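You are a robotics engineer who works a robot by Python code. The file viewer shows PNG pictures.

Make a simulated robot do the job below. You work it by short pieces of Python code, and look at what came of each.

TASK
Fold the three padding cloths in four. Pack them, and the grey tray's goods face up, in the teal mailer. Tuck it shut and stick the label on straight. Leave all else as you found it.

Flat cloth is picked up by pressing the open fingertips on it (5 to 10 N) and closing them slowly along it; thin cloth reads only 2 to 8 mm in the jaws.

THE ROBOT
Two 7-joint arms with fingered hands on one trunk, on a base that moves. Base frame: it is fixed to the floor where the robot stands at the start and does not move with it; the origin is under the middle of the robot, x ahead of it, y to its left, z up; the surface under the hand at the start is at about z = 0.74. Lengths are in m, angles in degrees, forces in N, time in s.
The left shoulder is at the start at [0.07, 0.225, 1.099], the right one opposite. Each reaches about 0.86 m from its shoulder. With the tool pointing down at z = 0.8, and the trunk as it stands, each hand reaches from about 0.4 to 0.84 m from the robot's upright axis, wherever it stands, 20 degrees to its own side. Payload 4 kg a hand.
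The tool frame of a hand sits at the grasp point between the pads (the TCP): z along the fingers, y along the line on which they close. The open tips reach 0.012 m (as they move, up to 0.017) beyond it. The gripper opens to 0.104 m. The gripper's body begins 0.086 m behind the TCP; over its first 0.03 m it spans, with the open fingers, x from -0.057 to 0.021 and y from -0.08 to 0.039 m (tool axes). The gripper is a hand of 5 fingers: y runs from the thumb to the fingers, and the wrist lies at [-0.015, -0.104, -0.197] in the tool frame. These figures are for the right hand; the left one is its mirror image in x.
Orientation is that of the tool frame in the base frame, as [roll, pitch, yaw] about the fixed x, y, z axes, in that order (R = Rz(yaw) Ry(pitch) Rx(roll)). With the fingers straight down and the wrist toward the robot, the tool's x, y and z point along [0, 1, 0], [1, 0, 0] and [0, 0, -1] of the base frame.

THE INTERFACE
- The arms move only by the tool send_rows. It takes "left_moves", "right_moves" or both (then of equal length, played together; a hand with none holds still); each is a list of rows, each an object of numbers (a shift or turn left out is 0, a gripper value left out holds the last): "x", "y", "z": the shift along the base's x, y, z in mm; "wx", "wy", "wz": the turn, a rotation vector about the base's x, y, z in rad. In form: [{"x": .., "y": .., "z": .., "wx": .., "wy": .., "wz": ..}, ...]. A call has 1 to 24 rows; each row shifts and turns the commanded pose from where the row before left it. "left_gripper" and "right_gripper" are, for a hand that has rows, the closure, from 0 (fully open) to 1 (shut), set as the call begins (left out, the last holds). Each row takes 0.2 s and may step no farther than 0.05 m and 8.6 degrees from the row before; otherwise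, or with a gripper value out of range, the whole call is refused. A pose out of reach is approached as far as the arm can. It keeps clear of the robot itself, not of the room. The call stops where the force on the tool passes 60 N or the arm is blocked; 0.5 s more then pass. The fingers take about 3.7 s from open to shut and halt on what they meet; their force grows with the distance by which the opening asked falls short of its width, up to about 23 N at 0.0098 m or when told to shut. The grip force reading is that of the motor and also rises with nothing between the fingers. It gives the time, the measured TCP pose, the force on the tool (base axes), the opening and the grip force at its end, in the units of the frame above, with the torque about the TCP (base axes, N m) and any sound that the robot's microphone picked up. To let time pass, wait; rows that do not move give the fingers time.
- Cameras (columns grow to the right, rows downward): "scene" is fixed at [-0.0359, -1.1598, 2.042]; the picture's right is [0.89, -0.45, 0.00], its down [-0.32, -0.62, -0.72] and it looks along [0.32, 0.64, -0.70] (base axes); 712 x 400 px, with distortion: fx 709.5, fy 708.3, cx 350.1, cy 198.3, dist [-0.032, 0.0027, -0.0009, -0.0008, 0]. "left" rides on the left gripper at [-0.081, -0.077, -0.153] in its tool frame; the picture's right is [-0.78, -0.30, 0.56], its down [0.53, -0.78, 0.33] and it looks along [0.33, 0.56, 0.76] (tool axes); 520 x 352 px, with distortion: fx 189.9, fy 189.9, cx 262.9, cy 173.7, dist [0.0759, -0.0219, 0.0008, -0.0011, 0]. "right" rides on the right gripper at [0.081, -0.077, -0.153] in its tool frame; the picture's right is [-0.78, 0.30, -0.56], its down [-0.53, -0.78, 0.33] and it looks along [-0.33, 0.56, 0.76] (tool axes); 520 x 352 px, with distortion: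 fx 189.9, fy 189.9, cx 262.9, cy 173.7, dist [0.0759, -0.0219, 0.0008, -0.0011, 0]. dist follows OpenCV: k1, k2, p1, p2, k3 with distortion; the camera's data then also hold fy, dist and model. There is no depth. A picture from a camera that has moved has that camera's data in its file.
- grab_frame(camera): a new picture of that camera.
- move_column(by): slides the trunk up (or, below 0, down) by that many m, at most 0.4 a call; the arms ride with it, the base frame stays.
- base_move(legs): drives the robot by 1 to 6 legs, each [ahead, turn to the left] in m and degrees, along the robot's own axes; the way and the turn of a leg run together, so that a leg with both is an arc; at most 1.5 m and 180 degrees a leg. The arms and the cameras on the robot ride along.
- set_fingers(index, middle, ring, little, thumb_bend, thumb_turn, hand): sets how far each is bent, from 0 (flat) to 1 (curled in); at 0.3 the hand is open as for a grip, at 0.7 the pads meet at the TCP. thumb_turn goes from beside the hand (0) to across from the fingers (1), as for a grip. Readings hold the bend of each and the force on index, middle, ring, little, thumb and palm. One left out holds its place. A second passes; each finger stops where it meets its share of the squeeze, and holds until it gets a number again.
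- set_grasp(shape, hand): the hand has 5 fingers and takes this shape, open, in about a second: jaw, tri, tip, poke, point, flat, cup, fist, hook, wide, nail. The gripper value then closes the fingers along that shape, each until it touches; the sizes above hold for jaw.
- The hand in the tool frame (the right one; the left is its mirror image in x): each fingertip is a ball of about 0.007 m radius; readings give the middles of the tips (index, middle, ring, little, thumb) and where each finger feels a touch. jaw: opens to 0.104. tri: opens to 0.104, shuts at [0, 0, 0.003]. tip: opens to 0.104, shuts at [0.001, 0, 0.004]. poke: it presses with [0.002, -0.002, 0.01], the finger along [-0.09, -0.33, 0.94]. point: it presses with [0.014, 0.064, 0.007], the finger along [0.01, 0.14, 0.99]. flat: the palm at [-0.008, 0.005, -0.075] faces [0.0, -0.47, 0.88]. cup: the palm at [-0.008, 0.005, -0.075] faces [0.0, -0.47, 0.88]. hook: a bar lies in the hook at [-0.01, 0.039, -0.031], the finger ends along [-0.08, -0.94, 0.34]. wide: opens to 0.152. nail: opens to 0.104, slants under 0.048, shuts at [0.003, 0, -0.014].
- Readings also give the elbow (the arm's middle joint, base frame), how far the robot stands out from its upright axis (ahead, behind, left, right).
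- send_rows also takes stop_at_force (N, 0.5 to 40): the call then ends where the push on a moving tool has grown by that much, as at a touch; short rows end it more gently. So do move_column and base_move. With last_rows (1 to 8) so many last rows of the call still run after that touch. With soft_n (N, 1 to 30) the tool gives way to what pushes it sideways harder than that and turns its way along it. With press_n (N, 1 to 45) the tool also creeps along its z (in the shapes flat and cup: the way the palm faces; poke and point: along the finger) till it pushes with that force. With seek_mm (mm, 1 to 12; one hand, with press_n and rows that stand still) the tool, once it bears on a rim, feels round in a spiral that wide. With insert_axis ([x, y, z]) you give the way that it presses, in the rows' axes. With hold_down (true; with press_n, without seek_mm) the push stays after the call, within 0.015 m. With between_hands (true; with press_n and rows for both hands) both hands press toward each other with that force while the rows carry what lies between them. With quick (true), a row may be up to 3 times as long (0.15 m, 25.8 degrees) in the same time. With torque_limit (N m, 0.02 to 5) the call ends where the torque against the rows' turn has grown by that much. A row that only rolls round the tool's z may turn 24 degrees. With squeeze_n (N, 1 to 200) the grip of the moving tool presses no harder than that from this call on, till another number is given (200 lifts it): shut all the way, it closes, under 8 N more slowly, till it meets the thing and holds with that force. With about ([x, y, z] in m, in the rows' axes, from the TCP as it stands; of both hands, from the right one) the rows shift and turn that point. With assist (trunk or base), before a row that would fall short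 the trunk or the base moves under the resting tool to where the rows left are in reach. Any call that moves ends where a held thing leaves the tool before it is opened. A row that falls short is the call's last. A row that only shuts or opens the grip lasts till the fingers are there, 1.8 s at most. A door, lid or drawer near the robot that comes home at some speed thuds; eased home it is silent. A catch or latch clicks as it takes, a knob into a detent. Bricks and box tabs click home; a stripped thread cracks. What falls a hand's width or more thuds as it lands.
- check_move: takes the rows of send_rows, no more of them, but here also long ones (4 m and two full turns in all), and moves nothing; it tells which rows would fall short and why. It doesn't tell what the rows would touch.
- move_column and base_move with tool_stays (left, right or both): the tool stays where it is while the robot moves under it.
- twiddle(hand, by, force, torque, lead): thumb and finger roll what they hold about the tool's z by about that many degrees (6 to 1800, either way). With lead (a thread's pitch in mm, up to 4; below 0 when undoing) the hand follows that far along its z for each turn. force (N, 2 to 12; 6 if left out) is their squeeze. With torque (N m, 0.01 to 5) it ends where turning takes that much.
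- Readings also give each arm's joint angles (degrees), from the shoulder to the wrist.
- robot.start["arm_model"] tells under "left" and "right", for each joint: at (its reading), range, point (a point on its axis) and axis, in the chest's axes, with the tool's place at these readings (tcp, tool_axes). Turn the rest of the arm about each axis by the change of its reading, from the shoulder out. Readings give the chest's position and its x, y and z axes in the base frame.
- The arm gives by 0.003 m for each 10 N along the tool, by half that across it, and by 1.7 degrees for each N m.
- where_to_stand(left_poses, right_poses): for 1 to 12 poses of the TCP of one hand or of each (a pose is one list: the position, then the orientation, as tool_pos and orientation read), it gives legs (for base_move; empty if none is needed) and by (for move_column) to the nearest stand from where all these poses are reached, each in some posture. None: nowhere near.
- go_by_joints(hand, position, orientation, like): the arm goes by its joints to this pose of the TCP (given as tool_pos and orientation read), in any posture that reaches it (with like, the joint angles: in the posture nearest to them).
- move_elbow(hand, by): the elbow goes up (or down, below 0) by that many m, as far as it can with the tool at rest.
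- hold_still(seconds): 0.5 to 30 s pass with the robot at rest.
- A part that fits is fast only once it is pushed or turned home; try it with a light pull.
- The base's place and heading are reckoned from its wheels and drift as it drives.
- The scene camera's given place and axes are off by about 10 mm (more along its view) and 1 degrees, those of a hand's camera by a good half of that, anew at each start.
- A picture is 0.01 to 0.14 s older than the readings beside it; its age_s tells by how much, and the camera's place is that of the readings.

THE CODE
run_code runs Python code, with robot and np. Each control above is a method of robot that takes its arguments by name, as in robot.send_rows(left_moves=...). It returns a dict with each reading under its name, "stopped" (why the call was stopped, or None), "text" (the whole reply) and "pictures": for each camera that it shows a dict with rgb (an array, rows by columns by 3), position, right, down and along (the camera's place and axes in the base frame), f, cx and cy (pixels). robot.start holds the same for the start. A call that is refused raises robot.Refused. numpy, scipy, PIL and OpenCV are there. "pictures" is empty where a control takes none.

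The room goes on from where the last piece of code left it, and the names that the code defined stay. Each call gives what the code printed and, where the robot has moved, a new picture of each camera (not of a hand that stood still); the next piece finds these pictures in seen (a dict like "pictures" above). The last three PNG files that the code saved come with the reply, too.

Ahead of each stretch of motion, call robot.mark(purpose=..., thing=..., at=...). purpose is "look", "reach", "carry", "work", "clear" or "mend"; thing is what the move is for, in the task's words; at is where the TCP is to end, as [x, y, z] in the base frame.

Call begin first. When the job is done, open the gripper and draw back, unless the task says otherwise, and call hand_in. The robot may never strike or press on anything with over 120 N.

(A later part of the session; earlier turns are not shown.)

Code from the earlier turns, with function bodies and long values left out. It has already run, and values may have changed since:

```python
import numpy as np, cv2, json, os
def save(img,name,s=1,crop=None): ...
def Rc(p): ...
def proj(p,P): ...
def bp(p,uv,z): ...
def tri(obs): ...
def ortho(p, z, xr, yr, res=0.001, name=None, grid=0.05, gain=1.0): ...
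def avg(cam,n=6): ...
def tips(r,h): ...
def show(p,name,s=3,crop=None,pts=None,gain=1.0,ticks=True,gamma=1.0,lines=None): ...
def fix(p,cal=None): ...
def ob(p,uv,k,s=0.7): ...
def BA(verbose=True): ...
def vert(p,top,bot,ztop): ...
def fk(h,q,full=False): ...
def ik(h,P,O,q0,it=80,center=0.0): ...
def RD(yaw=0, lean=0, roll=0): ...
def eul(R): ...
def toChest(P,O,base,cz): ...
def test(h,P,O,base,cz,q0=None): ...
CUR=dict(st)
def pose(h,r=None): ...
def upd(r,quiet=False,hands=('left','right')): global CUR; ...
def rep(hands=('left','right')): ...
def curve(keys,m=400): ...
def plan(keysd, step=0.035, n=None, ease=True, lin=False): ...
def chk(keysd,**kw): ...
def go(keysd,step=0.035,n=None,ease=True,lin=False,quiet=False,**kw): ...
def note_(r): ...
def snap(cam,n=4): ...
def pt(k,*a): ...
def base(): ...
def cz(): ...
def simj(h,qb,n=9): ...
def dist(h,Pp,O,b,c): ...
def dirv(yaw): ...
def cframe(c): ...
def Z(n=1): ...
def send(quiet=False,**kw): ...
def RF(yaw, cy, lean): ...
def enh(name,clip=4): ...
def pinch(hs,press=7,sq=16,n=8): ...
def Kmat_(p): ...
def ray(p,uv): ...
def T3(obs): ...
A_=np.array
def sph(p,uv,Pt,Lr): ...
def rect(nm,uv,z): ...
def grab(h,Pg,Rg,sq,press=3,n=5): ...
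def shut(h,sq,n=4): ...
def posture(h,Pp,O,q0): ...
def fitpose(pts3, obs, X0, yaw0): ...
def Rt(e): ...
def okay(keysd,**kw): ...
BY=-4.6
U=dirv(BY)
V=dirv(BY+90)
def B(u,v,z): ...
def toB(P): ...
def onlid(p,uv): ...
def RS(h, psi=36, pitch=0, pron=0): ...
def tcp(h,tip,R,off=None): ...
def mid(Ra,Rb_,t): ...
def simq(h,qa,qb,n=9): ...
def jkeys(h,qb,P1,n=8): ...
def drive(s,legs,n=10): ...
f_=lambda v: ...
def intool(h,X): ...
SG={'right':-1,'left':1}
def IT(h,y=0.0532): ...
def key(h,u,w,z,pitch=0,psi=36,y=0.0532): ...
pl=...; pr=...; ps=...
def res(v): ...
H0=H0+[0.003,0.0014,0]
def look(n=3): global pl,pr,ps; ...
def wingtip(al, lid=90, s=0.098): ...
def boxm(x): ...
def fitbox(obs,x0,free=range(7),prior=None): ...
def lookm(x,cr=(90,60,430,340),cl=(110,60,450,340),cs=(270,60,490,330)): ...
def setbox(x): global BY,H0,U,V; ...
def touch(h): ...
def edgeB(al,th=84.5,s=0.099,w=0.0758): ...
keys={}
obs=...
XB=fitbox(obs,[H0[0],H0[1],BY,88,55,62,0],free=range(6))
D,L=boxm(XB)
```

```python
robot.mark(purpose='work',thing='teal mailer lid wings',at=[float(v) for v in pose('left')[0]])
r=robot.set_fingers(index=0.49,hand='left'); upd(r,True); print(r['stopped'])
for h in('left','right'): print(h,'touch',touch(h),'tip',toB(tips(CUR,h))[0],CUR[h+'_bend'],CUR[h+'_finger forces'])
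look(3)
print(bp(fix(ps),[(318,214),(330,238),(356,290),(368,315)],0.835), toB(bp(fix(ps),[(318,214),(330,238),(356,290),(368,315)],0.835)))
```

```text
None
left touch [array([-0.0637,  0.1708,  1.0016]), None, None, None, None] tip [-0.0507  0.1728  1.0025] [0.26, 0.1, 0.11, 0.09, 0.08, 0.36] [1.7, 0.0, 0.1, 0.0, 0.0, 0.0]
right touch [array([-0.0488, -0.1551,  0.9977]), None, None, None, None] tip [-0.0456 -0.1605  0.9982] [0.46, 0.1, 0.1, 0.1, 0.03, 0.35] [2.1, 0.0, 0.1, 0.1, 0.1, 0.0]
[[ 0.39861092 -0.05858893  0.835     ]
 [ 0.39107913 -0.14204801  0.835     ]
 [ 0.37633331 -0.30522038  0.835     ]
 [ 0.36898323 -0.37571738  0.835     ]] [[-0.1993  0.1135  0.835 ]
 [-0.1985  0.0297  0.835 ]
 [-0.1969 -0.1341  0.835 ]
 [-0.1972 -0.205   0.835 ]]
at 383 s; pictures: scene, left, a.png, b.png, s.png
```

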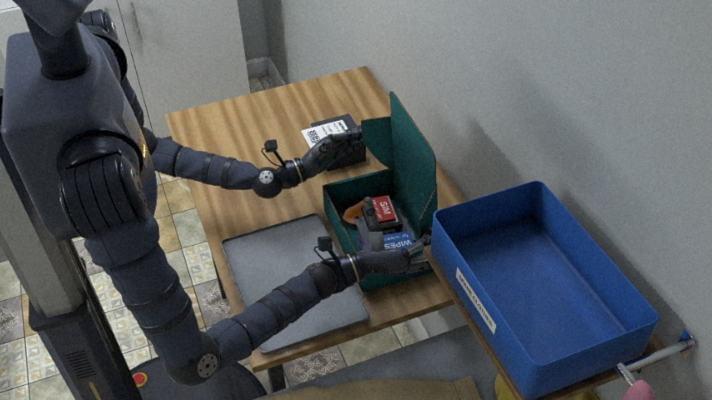

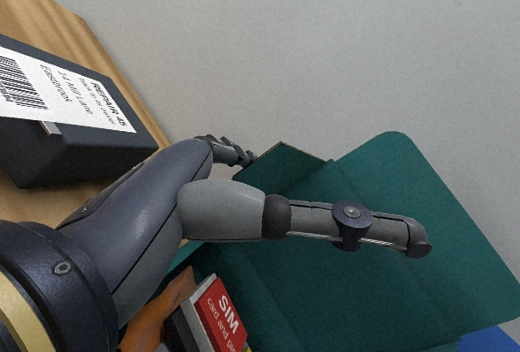

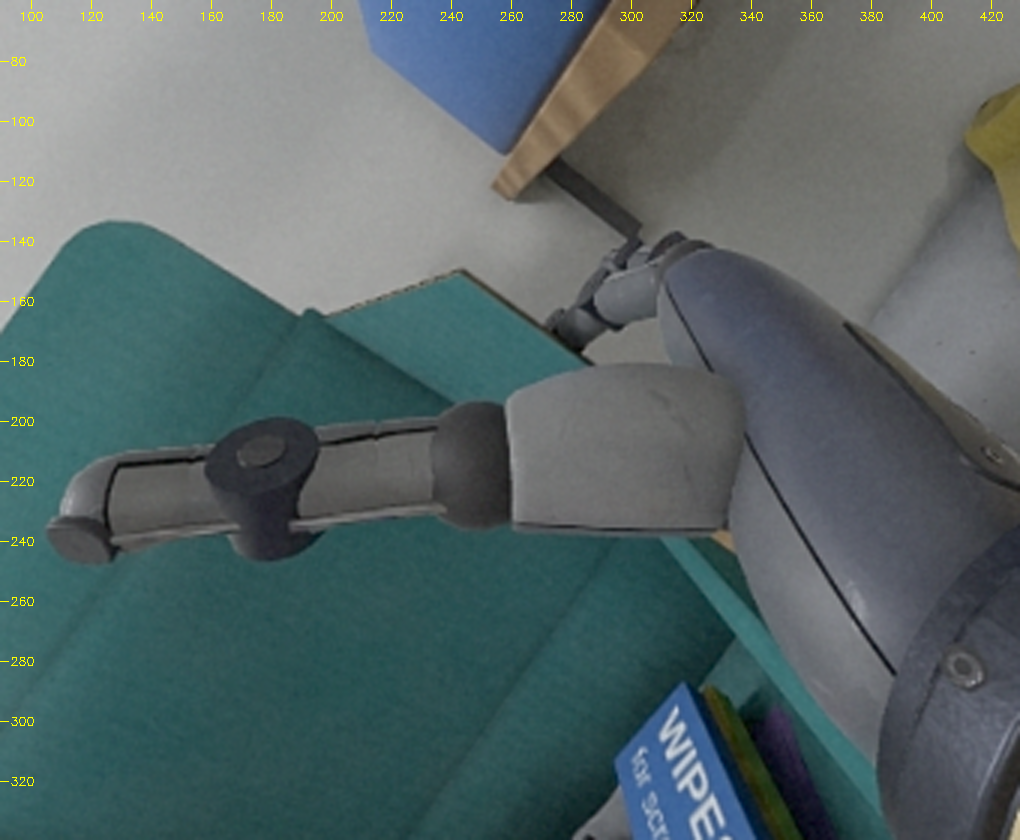

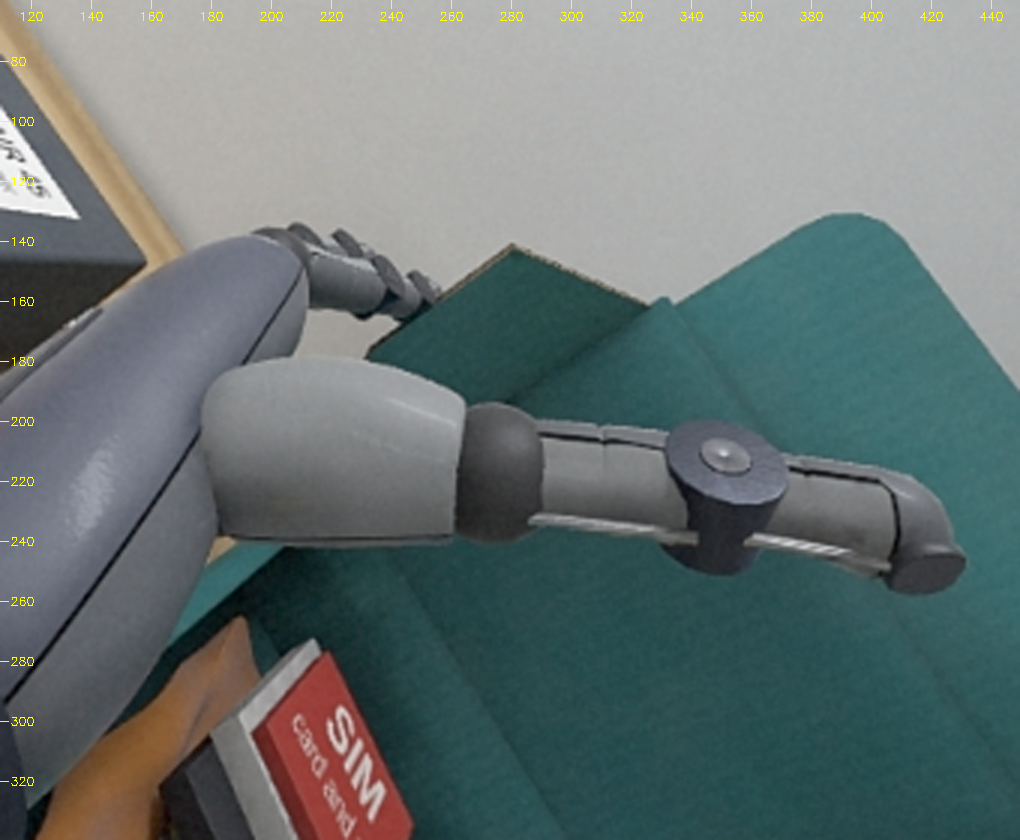

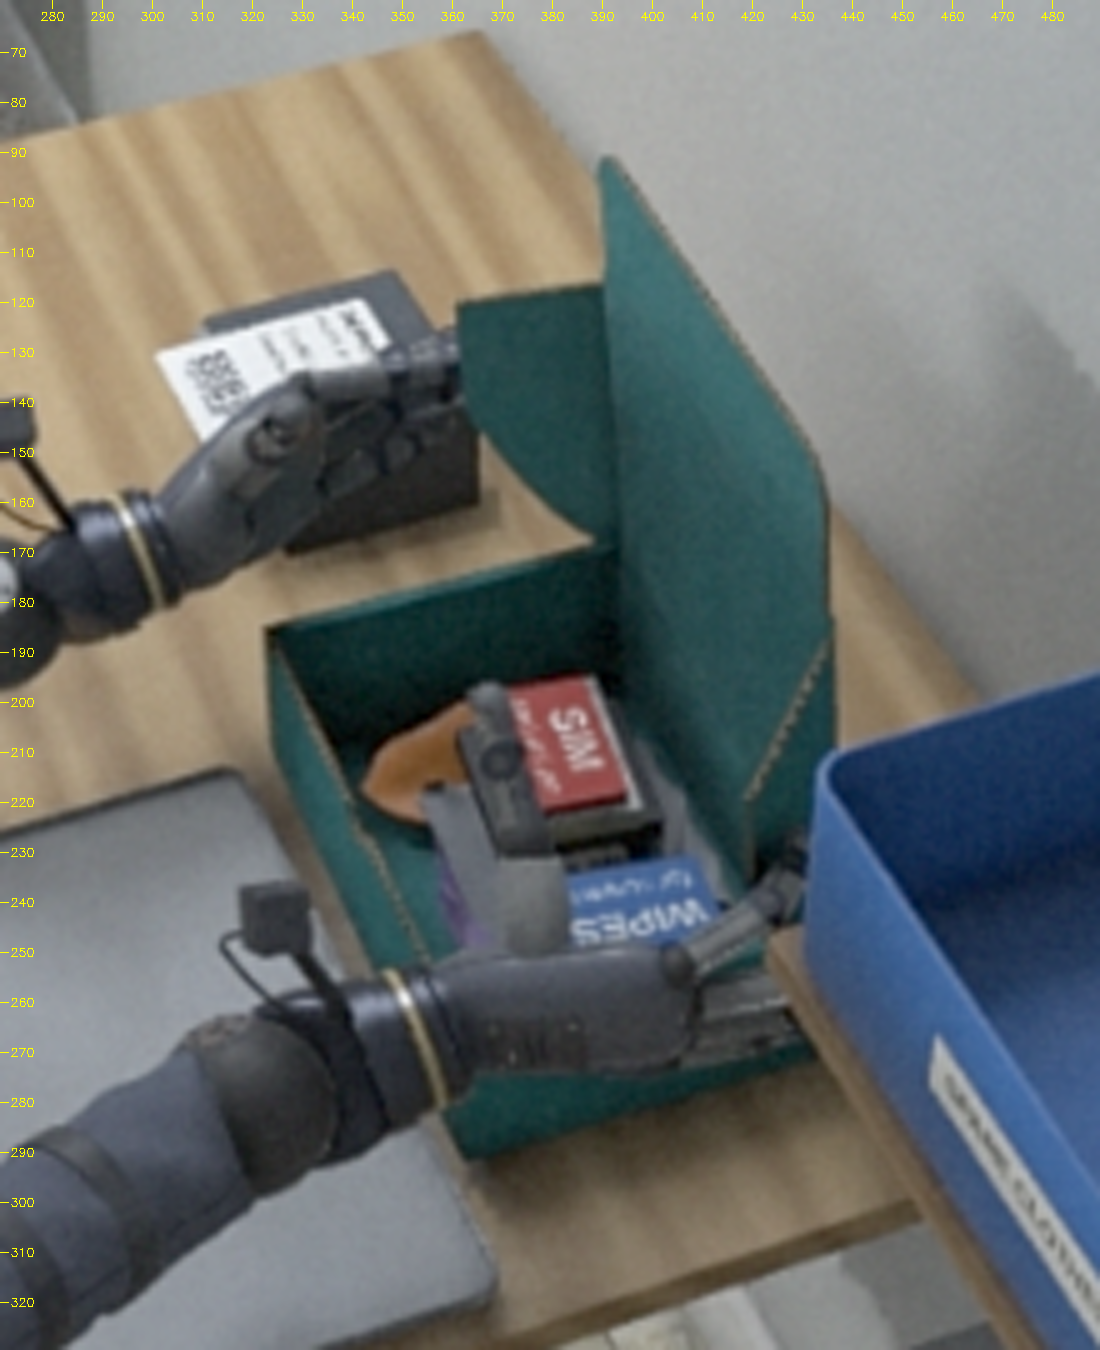

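```python
print(r['text'])
a=robot.grab_frame(camera='right'); 
print(a['text'] if 'text' in a else a.keys())
```

```text
time: 382.4
left_tool_pos: [0.512, -0.0613, 0.9896]
left_orientation: [37.4, 82.1, -3.2]
left_ft_force: [-0.8, 2.7, 2.7]
left_mean force: [-1.22, 3.39, 3.23]
left_ft_torque: [0.16, 0.65, -0.12]
left_width: 0.1437
left_finger_force: 0.5
left_shape: fingers
left_bend: [0.26, 0.1, 0.11, 0.09, 0.08, 0.36]
left_finger forces: [1.7, 0.0, 0.1, 0.0, 0.0, 0.0]
left_fingertips: [[-0.0076, 0.0628, 0.0013], [0.0116, 0.0936, -0.0071], [0.0304, 0.0859, -0.0144], [0.0504, 0.0703, -0.0298], [-0.0863, -0.0671, -0.0444]]
left_touch: [[-0.0085, 0.0537, -0.0082], -, -, -, -]
left_joint angles: [1.3, 14.1, -31.5, 87.9, 78.8, 38.4, 24.1]
left_elbow: [0.058, 0.173, 1.008]
right_tool_pos: [0.5023, -0.3148, 0.9913]
right_orientation: [36.7, -81.8, 174.6]
right_ft_force: [0.3, -2.1, -1.0]
right_mean force: [0.58, -2.21, -2.27]
right_ft_torque: [-0.6, -0.71, 0.23]
right_width: 0.127
right_finger_force: 1.9
right_shape: fingers
right_bend: [0.46, 0.1, 0.1, 0.1, 0.03, 0.35]
right_finger forces: [2.1, 0.0, 0.1, 0.1, 0.1, 0.0]
right_fingertips: [[0.0033, 0.039, 0.0028], [-0.0109, 0.0924, -0.0073], [-0.0313, 0.087, -0.0125], [-0.0498, 0.071, -0.0299], [0.087, -0.0653, -0.045]]
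right_touch: [[0.0032, 0.0327, 0.0035], -, -, -, -]
right_joint angles: [7.6, 18.2, -34.9, 83.4, 77.5, 33.6, 32.6]
right_elbow: [0.002, -0.438, 1.018]
trunk travel left (down, up): [-0.825, 0.115]
robot x, y, heading: [-0.0814, -0.1032, -7.9]
stands out: [0.67, 0.27, 0.37, 0.39]
chest position: [-0.0785, -0.1053, 1.3303]
chest axes: [[0.9894, -0.145, -0.0001], [0.145, 0.9894, 0.0], [0.0001, 0.0, 1.0]]
taken
at 383 s; pictures: none, as the robot has not moved
```

```python
def wtip(al,th,s,d,rho=0.0085):
    a,t=np.radians(al),np.radians(th)
    n=d*np.sin(a)-rho*np.cos(a); w=0.122+d*np.cos(a)+rho*np.sin(a)
    return A_([-s*np.cos(t)-n*np.sin(t),w,0.905+s*np.sin(t)-n*np.cos(t)])
def keyT(h,t,psi,pitch,off=None):
    R=RS(h,psi,pitch); off=A_(CUR[h+'_fingertips'][0]) if off is None else A_(off)
    return (B(t[0],SG[h]*t[1],t[2])-R@off,R)
def state():
    for h in('left','right'): print(h,'touch',[None if t is None else t.tolist() for t in touch(h)],'tip',toB(tips(CUR,h))[0],'bend',CUR[h+'_bend'],'ff',CUR[h+'_finger forces'],'off',CUR[h+'_fingertips'][0])
print([ (j['range']) for j in robot.start['arm_model']['left']['joints']] if 'joints' in robot.start['arm_model']['left'] else robot.start['arm_model']['left'])
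keys={'left':[keyT('left',wtip(al,th,0.0995,d),psi,-8) for al,th,d,psi in((67,85.5,0.064,42),(83,85,0.063,48),(99,84,0.062,53))],
      'right':[keyT('right',wtip(al,th,0.097,d),36,-8) for al,th,d in((69,85.5,0.055),(84,85,0.055),(99,84,0.055))]}
for h in keys: print(h,pose(h)[0],[k[0].round(4) for k in keys[h]])
print(wtip(55,86,0.097,0.055),wtip(52,86,0.0995,0.064))
okay(keys,step=0.008)
```

```text
{'at': [83.52, 8.78, -66.0, 83.94, 45.29, -97.36, 62.76], 'range': [[-66.0, 170.0], [-23.0, 147.0], [-147.0, 147.0], [2.0, 144.0], [-164.0, 164.0], [-115.0, 115.0], [-172.0, 172.0]], 'point': [[0.0698, 0.1552, 0.0001], [0.0698, 0.2252, 0.0], [0.167, 0.2403, -0.011], [0.3976, 0.2575, -0.0289], [0.4452, 0.175, 0.0052], [0.5057, -0.0109, 0.0842], [0.5388, -0.0108, 0.0402]], 'axis': [[0.0, -1.0, 0.0002], [0.1127, 0.0002, 0.9936], [-0.982, -0.1526, 0.1114], [-0.0412, -0.4021, -0.9147], [-0.287, 0.8816, -0.3746], [-0.7091, -0.4585, -0.5357], [-0.6019, -0.002, 0.7985]], 'slides': [False, False, False, False, False, False, False], 'tcp': [0.6102, -0.0255, -0.1131], 'tool_axes': [[-0.002, 1.0, 0.001], [1.0, 0.002, 0.0001], [0.0001, 0.001, -1.0]]}
left [ 0.512  -0.0613  0.9896] [array([ 0.4923, -0.0725,  0.9863]), array([ 0.4799, -0.0833,  0.9846]), array([ 0.4726, -0.0957,  0.9828])]
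right [ 0.5023 -0.3148  0.9913] [array([ 0.4938, -0.3026,  0.9911]), array([ 0.4889, -0.2885,  0.9902]), array([ 0.4869, -0.2739,  0.9889])]
[-0.04684647  0.1605095   0.99896104] [-0.05203023  0.16810043  1.00110466]
13 rows: every row is in reach
at 383 s; pictures: scene
```

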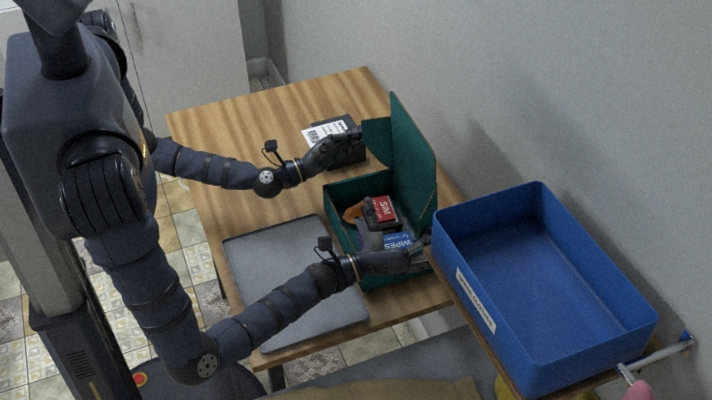

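```python
robot.mark(purpose='work',thing='teal mailer lid wings',at=[float(v) for v in keys['right'][-1][0]])
r=go(keys,step=0.008); state(); look(1)
```

```text
t 385.8 stopped None base [-0.0814, -0.1032, -7.9] cz 1.3303 {}
  left [0.4726, -0.0958, 0.9835] [52.7, 81.9, -5.7] F [-0.6, 2.3, 1.9] w 0.1552 gf 1.2 ff [1.8, 0.1, 0.1, 0.0, 0.0, 0.0] q [2.8, 24.6, -40.4, 90.9, 72.1, 31.5, 37.7] el [0.072, 0.227, 1.026]
  right [0.4865, -0.2745, 0.9879] [35.9, -82.5, 174.1] F [1.2, -3.2, -0.9] w 0.127 gf 1.1 ff [2.2, 0.0, 0.0, 0.0, 0.0, 0.0] q [4.4, 13.0, -35.2, 85.3, 77.4, 35.5, 26.2] el [-0.011, -0.406, 1.008]
  >> left_touch: [[-0.0081, 0.0656, -0.0154], -, -, -, -] | right_touch: [[0.0026, 0.0342, 0.0079], -, -, -, -] | left joints allow a turn about the tool's z of: [250.0, -10.0] | right joints allow a turn about the tool's z of: [50.0, -360.0]
left touch [[-0.0807, 0.1359, 0.9976], None, None, None, None] tip [-0.0644  0.1384  0.9984] bend [0.14, 0.1, 0.11, 0.09, 0.08, 0.36] ff [1.8, 0.1, 0.1, 0.0, 0.0, 0.0] off [-0.0066, 0.0801, -0.0075]
right touch [[-0.0645, -0.1157, 0.9939], None, None, None, None] tip [-0.0664 -0.1208  0.9927] bend [0.47, 0.1, 0.1, 0.1, 0.03, 0.35] ff [2.2, 0.0, 0.0, 0.0, 0.0, 0.0] off [0.0016, 0.0371, 0.0033]
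at 386 s; pictures: scene, right, left, a.png, b.png, s.png
```

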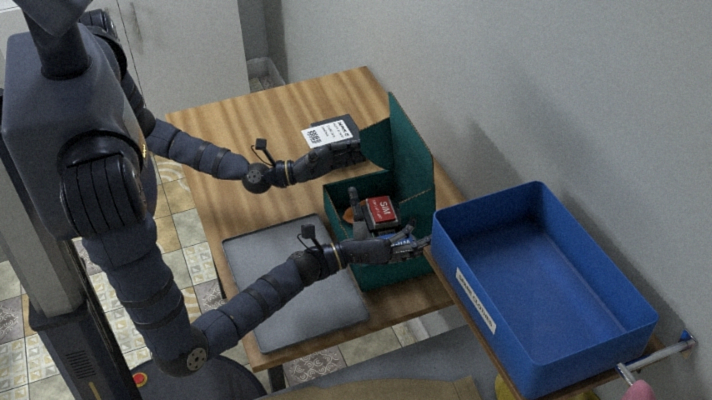

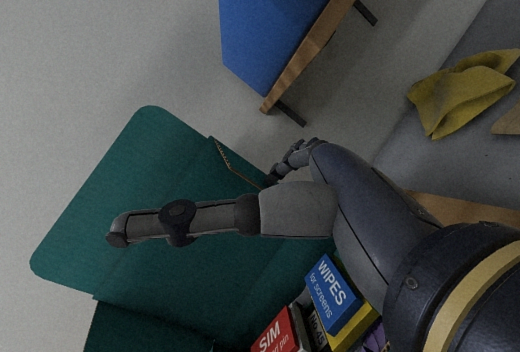

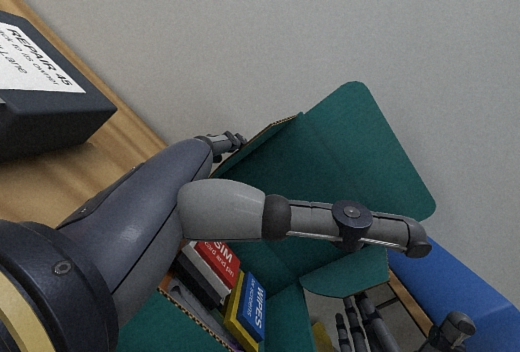

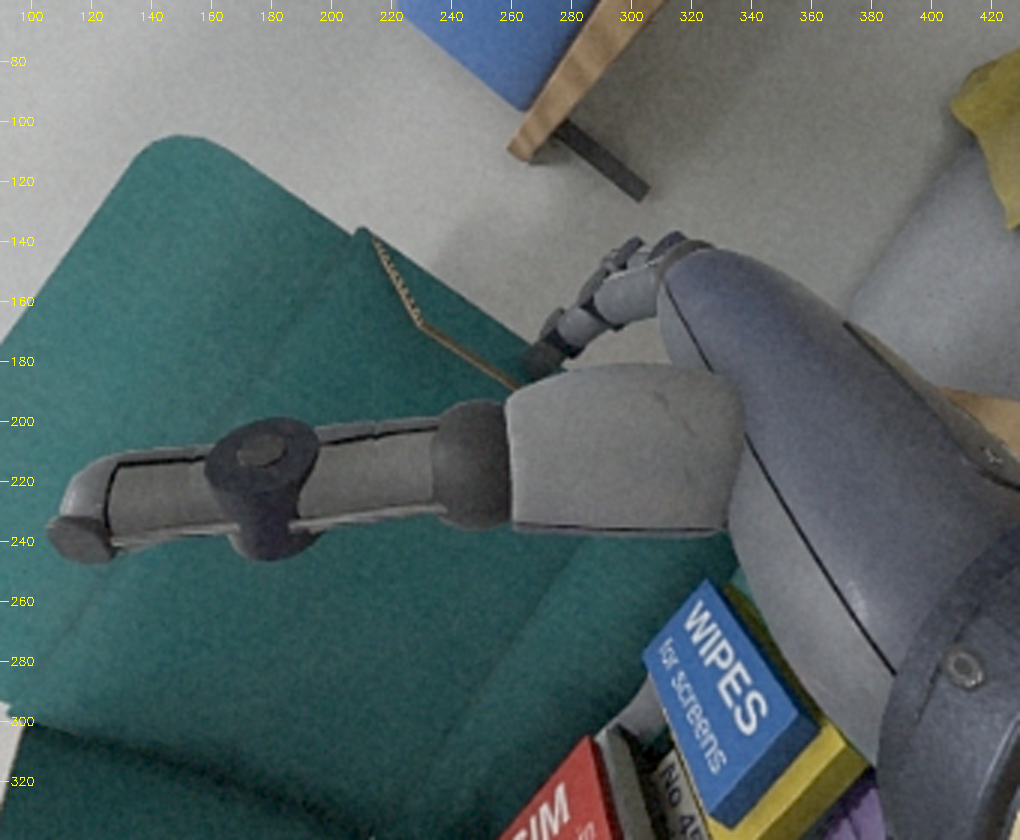

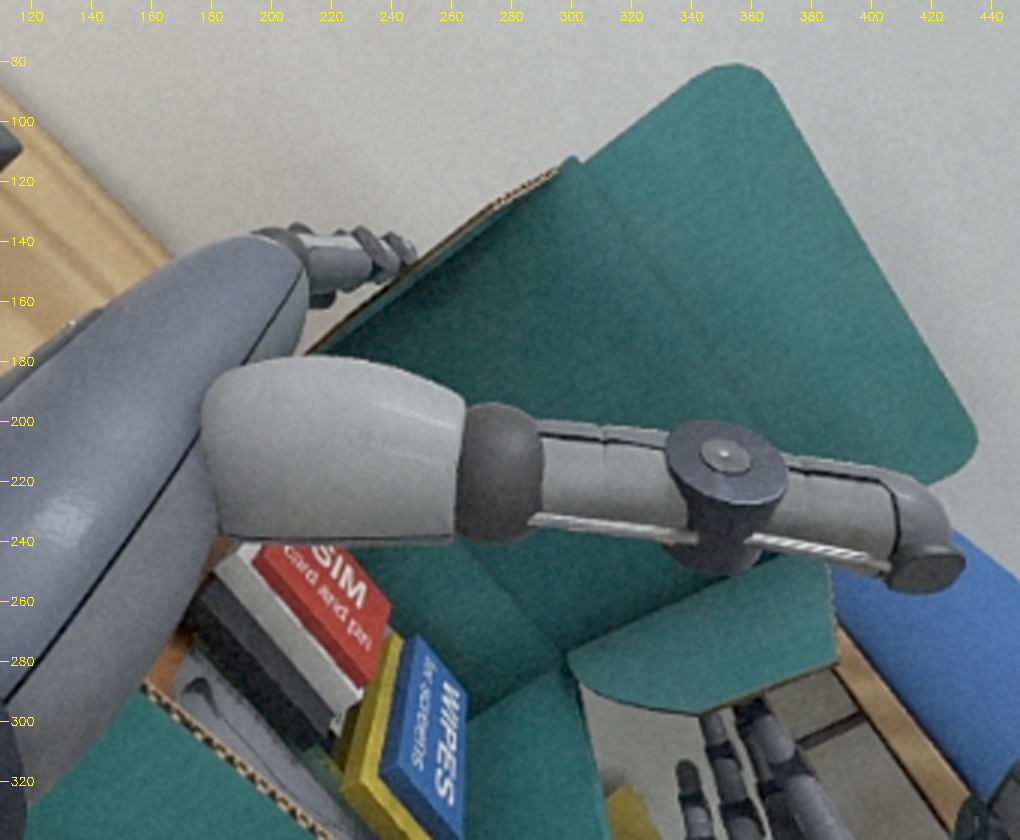

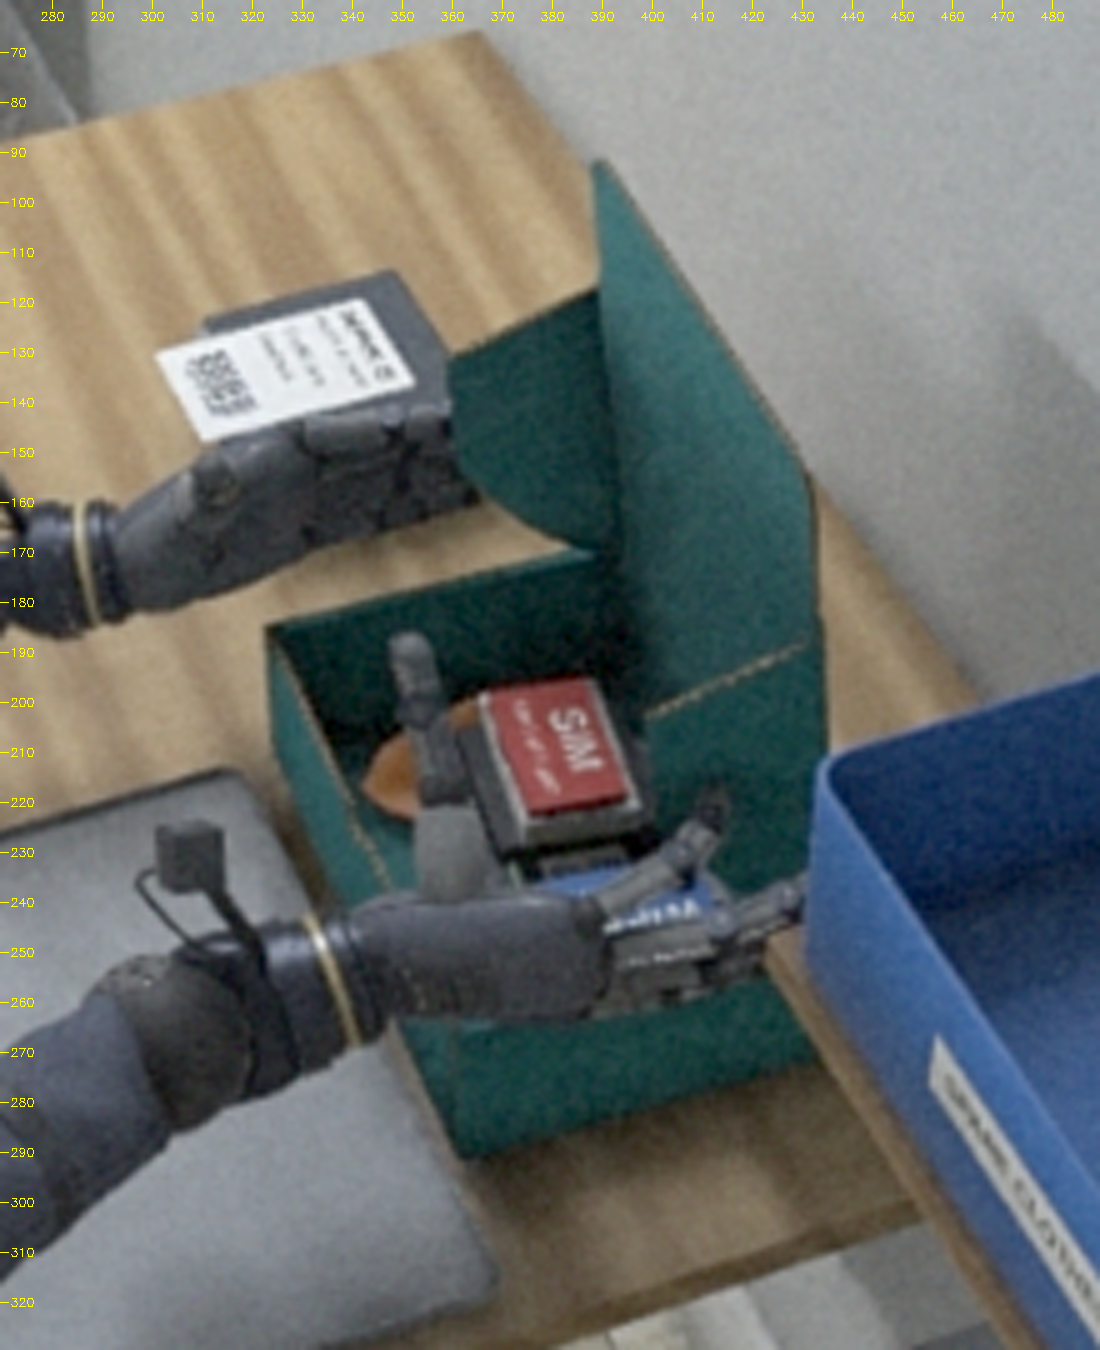

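```python
tgt=keyT('left',A_([-0.068,0.1215,0.9975]),53,-8,off=[-0.006,0.0555,0.0037])
robot.mark(purpose='work',thing='teal mailer lid wings',at=[float(v) for v in tgt[0]])
r=robot.set_fingers(index=0.33,hand='left'); upd(r,True); state()
print(pose('left')[0],tgt[0])
r=go({'left':[tgt]},n=4,squeeze_n=200); state(); look(1)
```

```text
left touch [[-0.0649, 0.1366, 0.9987], None, None, None, None] tip [-0.0638  0.1424  0.9992] bend [0.13, 0.1, 0.11, 0.09, 0.08, 0.36] ff [1.4, 0.0, 0.0, 0.0, 0.0, 0.1] off [-0.0081, 0.0827, -0.0109]
right touch [[-0.0659, -0.1155, 0.9932], None, None, None, None] tip [-0.066  -0.1208  0.9929] bend [0.47, 0.1, 0.1, 0.1, 0.03, 0.35] ff [2.1, 0.0, 0.1, 0.1, 0.0, 0.0] off [0.0016, 0.0371, 0.0033]
[ 0.4731 -0.0959  0.983 ] [ 0.48200988 -0.08951537  0.98507975]
t 388.8 stopped None base [-0.0814, -0.1032, -7.9] cz 1.3303 {}
  left [0.4816, -0.0896, 0.9856] [52.3, 82.0, -6.3] F [-2.5, 2.2, 1.0] w 0.1565 gf 0.5 ff [1.3, 0.1, 0.0, 0.0, 0.1, 0.0] q [3.8, 25.3, -40.0, 90.4, 72.3, 30.8, 38.8] el [0.0771, 0.23, 1.028]
  >> left_touch: [[-0.009, 0.066, -0.0228], -, -, -, -] | right_touch: [[0.0024, 0.0334, 0.0071], -, -, -, -] | left joints allow a turn about the tool's z of: [250.0, -10.0]
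left touch [[-0.0764, 0.149, 0.9998], None, None, None, None] tip [-0.0563  0.1488  1.0017] bend [0.13, 0.1, 0.11, 0.09, 0.08, 0.36] ff [1.3, 0.1, 0.0, 0.0, 0.1, 0.0] off [-0.008, 0.082, -0.0105]
right touch [[-0.0652, -0.1155, 0.9939], None, None, None, None] tip [-0.066  -0.1207  0.993 ] bend [0.47, 0.1, 0.1, 0.1, 0.03, 0.35] ff [1.9, 0.0, 0.1, 0.1, 0.1, 0.0] off [0.0016, 0.0371, 0.0033]
at 389 s; pictures: scene, left, a.png, b.png, s.png
```

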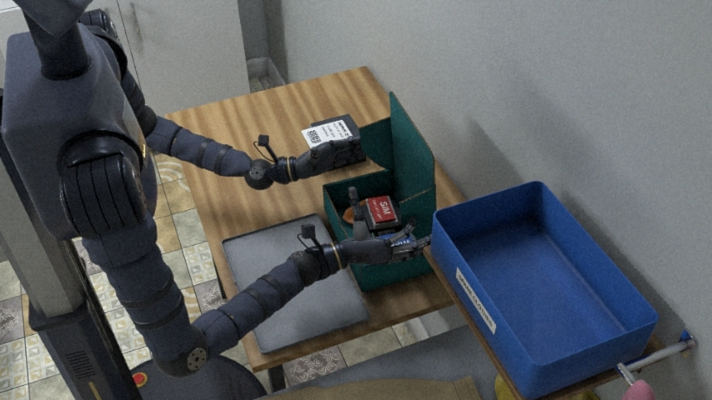

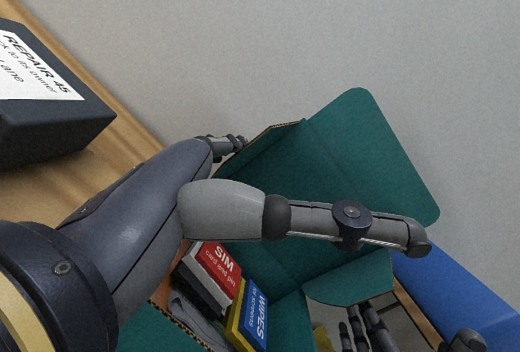

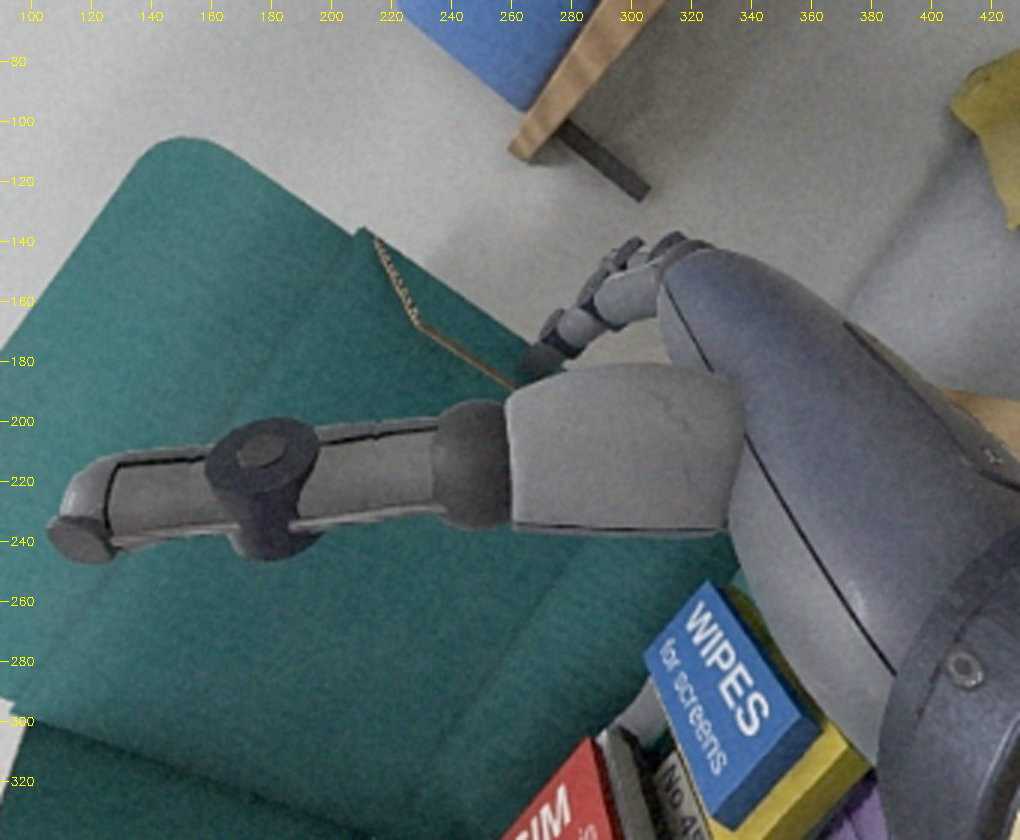

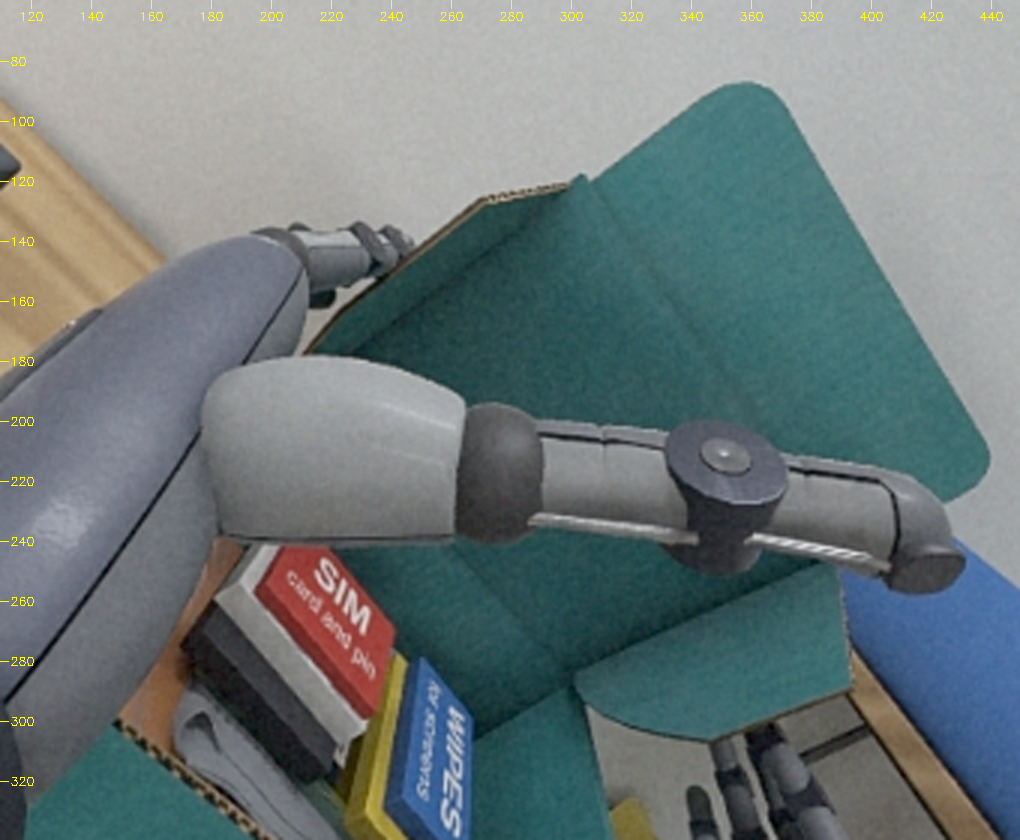

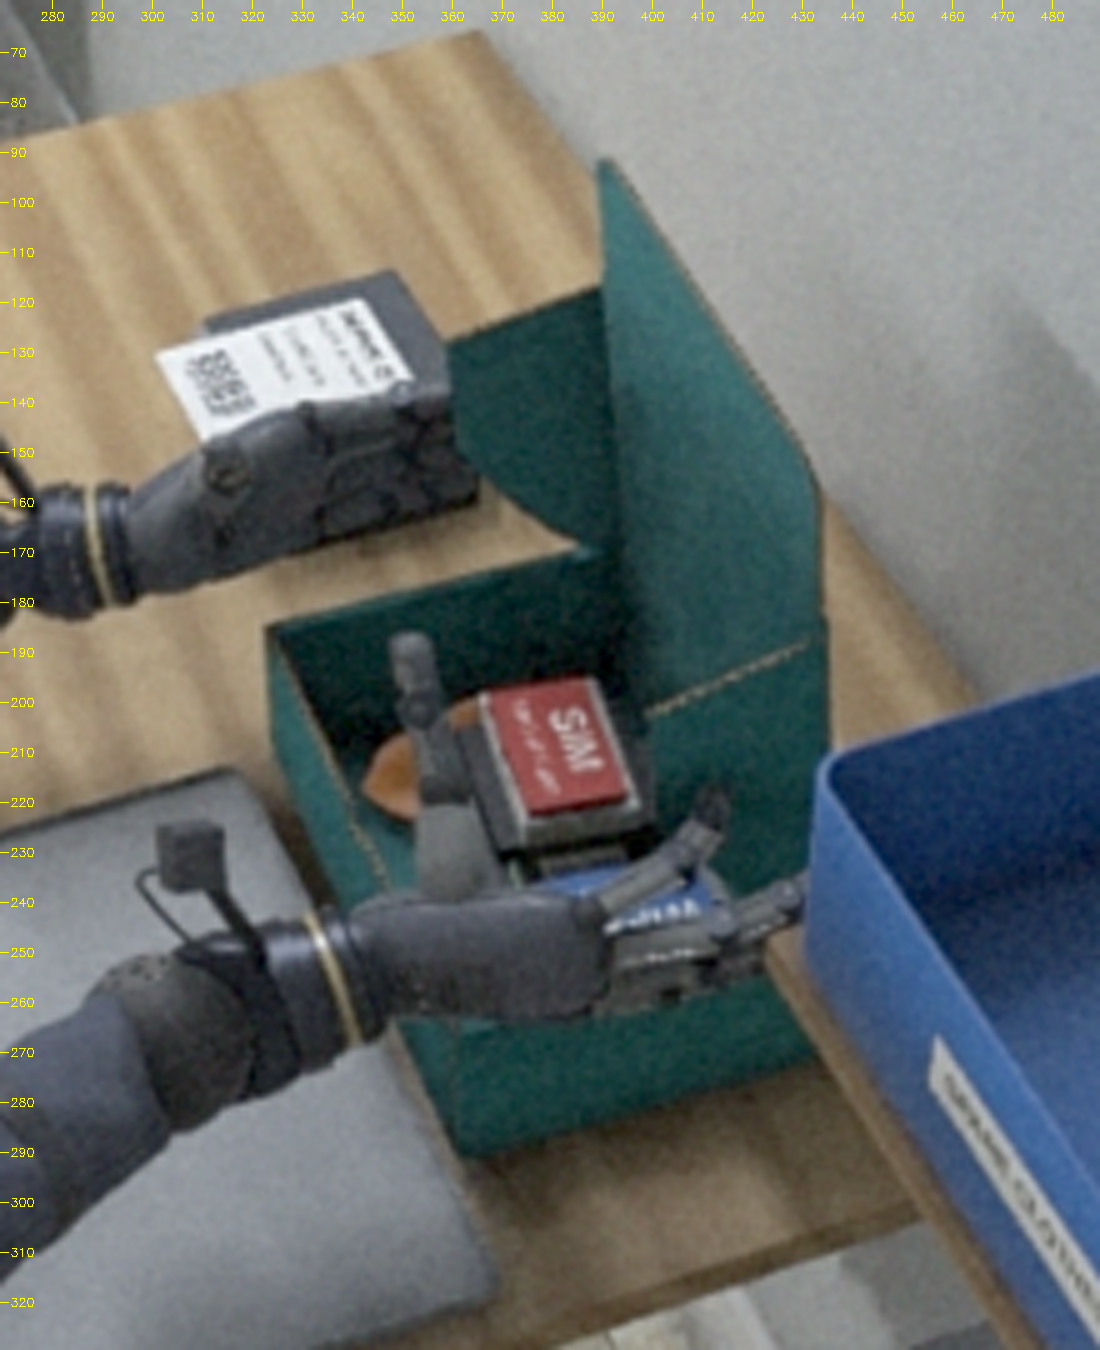

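```python
r=robot.set_fingers(index=0.33,hand='left'); upd(r,True); state(); print(r['text'][-400:])
```

```text
left touch [[-0.0607, 0.1345, 1.0019], None, None, None, None] tip [-0.0599  0.1404  1.001 ] bend [0.19, 0.1, 0.11, 0.09, 0.08, 0.36] ff [1.9, 0.0, 0.1, 0.0, 0.0, 0.0] off [-0.0074, 0.0741, -0.0054]
right touch [[-0.0657, -0.1151, 0.9936], None, None, None, None] tip [-0.0661 -0.1206  0.993 ] bend [0.47, 0.1, 0.1, 0.1, 0.03, 0.35] ff [1.8, 0.1, 0.0, 0.1, 0.0, 0.0] off [0.0016, 0.0371, 0.0033]
t_touch: [[0.0021, 0.0329, 0.0069], -, -, -, -]
right_joint angles: [4.4, 13.0, -35.2, 85.3, 77.4, 35.5, 26.3]
right_elbow: [-0.01, -0.406, 1.008]
trunk travel left (down, up): [-0.825, 0.115]
robot x, y, heading: [-0.0814, -0.1032, -7.9]
stands out: [0.65, 0.27, 0.43, 0.36]
chest position: [-0.0785, -0.1053, 1.3303]
chest axes: [[0.9894, -0.145, -0.0001], [0.145, 0.9894, 0.0], [0.0001, 0.0, 1.0]]
at 390 s; pictures: scene, left
```

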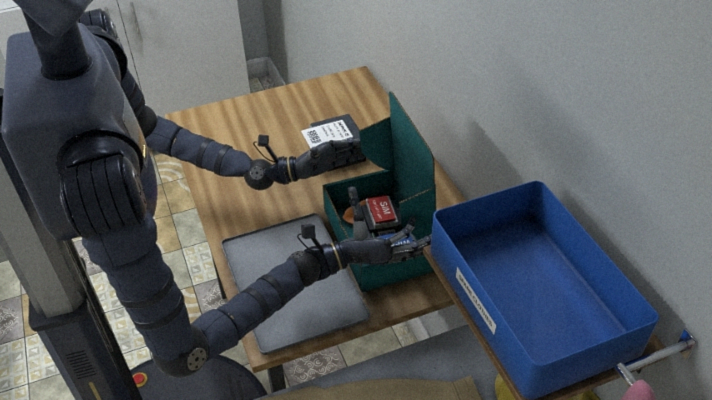

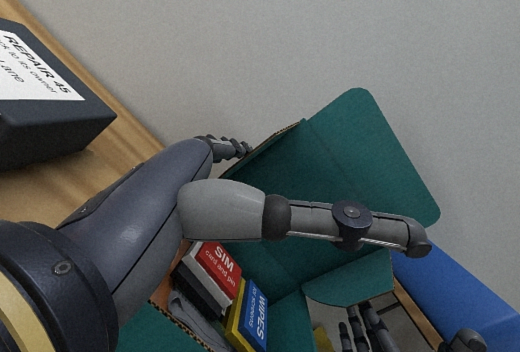

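```python
r=robot.hold_still(seconds=1.0); upd(r,True); state()
```

```text
left touch [[-0.0605, 0.1347, 1.0013], None, None, None, None] tip [-0.0596  0.1399  1.0013] bend [0.19, 0.1, 0.11, 0.09, 0.08, 0.36] ff [1.9, 0.1, 0.0, 0.0, 0.1, 0.1] off [-0.0078, 0.0742, -0.0049]
right touch [[-0.0654, -0.1151, 0.994], None, None, None, None] tip [-0.0661 -0.1206  0.993 ] bend [0.47, 0.1, 0.1, 0.1, 0.03, 0.35] ff [1.8, 0.0, 0.1, 0.0, 0.0, 0.0] off [0.0016, 0.0371, 0.0033]
at 391 s; pictures: scene
```

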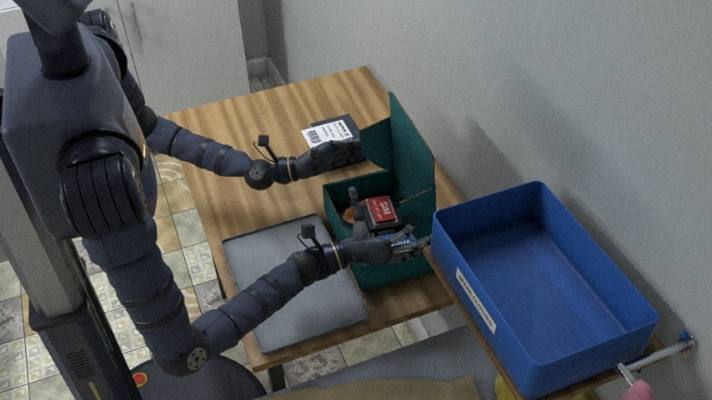

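```python
r=robot.set_fingers(index=0.19,middle=0.19,ring=0.0,little=0.0,hand='left'); upd(r,True); state(); print(CUR['left_fingertips'], toB(tips(CUR,'left')))
tgt=keyT('left',A_([-0.0715,0.1195,0.9975]),53,-8)
print(pose('left')[0],tgt[0])
robot.mark(purpose='work',thing='teal mailer lid wings',at=[float(v) for v in tgt[0]])
r=go({'left':[tgt]},n=5); state(); print(toB(tips(CUR,'left'))); look(1)
```

```text
left touch [None, [-0.0524, 0.1332, 0.9831], None, None, None] tip [-0.0566  0.1456  1.0004] bend [0.14, 0.19, 0.0, 0.0, 0.08, 0.36] ff [0.0, 2.3, 0.0, 0.0, 0.0, 0.1] off [-0.0069, 0.0793, -0.0082]
right touch [[-0.0652, -0.1148, 0.9938], None, None, None, None] tip [-0.0679 -0.1197  0.9932] bend [0.48, 0.1, 0.1, 0.1, 0.03, 0.35] ff [1.8, 0.0, 0.0, 0.0, 0.0, 0.0] off [0.0023, 0.0352, 0.0023]
[[-0.0069, 0.0793, -0.0082], [0.0114, 0.0785, -0.0006], [0.0328, 0.0966, -0.0236], [0.053, 0.0753, -0.0356], [-0.0863, -0.0671, -0.0444]] [[-0.0566  0.1456  1.0004]
 [-0.0502  0.139   0.9828]
 [-0.0466  0.1682  0.9616]
 [-0.0678  0.1649  0.9383]
 [-0.2049  0.0862  1.0598]]
[ 0.4819 -0.0894  0.9855] [ 0.46440489 -0.1137077   0.98253987]
t 393.9 stopped None base [-0.0814, -0.1032, -7.9] cz 1.3303 {}
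  left [0.4642, -0.1132, 0.9831] [52.3, 82.0, -6.2] F [-0.5, 4.4, 1.5] w 0.1494 gf 0.8 ff [0.0, 2.0, 0.0, 0.0, 0.0, 0.1] q [2.0, 22.0, -40.3, 91.1, 72.0, 31.3, 35.0] el [0.065, 0.214, 1.02]
  >> left_touch: [-, [0.0097, 0.0746, 0.0066], -, -, -] | right_touch: [[0.0022, 0.0317, 0.0081], -, -, -, -] | left joints allow a turn about the tool's z of: [240.0, -10.0]
left touch [None, [-0.0645, 0.1056, 0.9823], None, None, None] tip [-0.0751  0.1119  0.9987] bend [0.2, 0.2, 0.0, 0.0, 0.08, 0.36] ff [0.0, 2.0, 0.0, 0.0, 0.0, 0.1] off [-0.008, 0.0719, -0.0034]
right touch [[-0.0654, -0.1133, 0.9937], None, None, None, None] tip [-0.068  -0.1195  0.9934] bend [0.48, 0.1, 0.1, 0.1, 0.03, 0.35] ff [1.5, 0.1, 0.0, 0.0, 0.1, 0.1] off [0.0023, 0.0352, 0.0023]
[[-0.0751  0.1119  0.9987]
 [-0.0663  0.1106  0.982 ]
 [-0.062   0.1429  0.9592]
 [-0.0832  0.1396  0.9359]
 [-0.2201  0.0606  1.0574]]
at 394 s; pictures: scene, left, a.png, b.png, s.png
```

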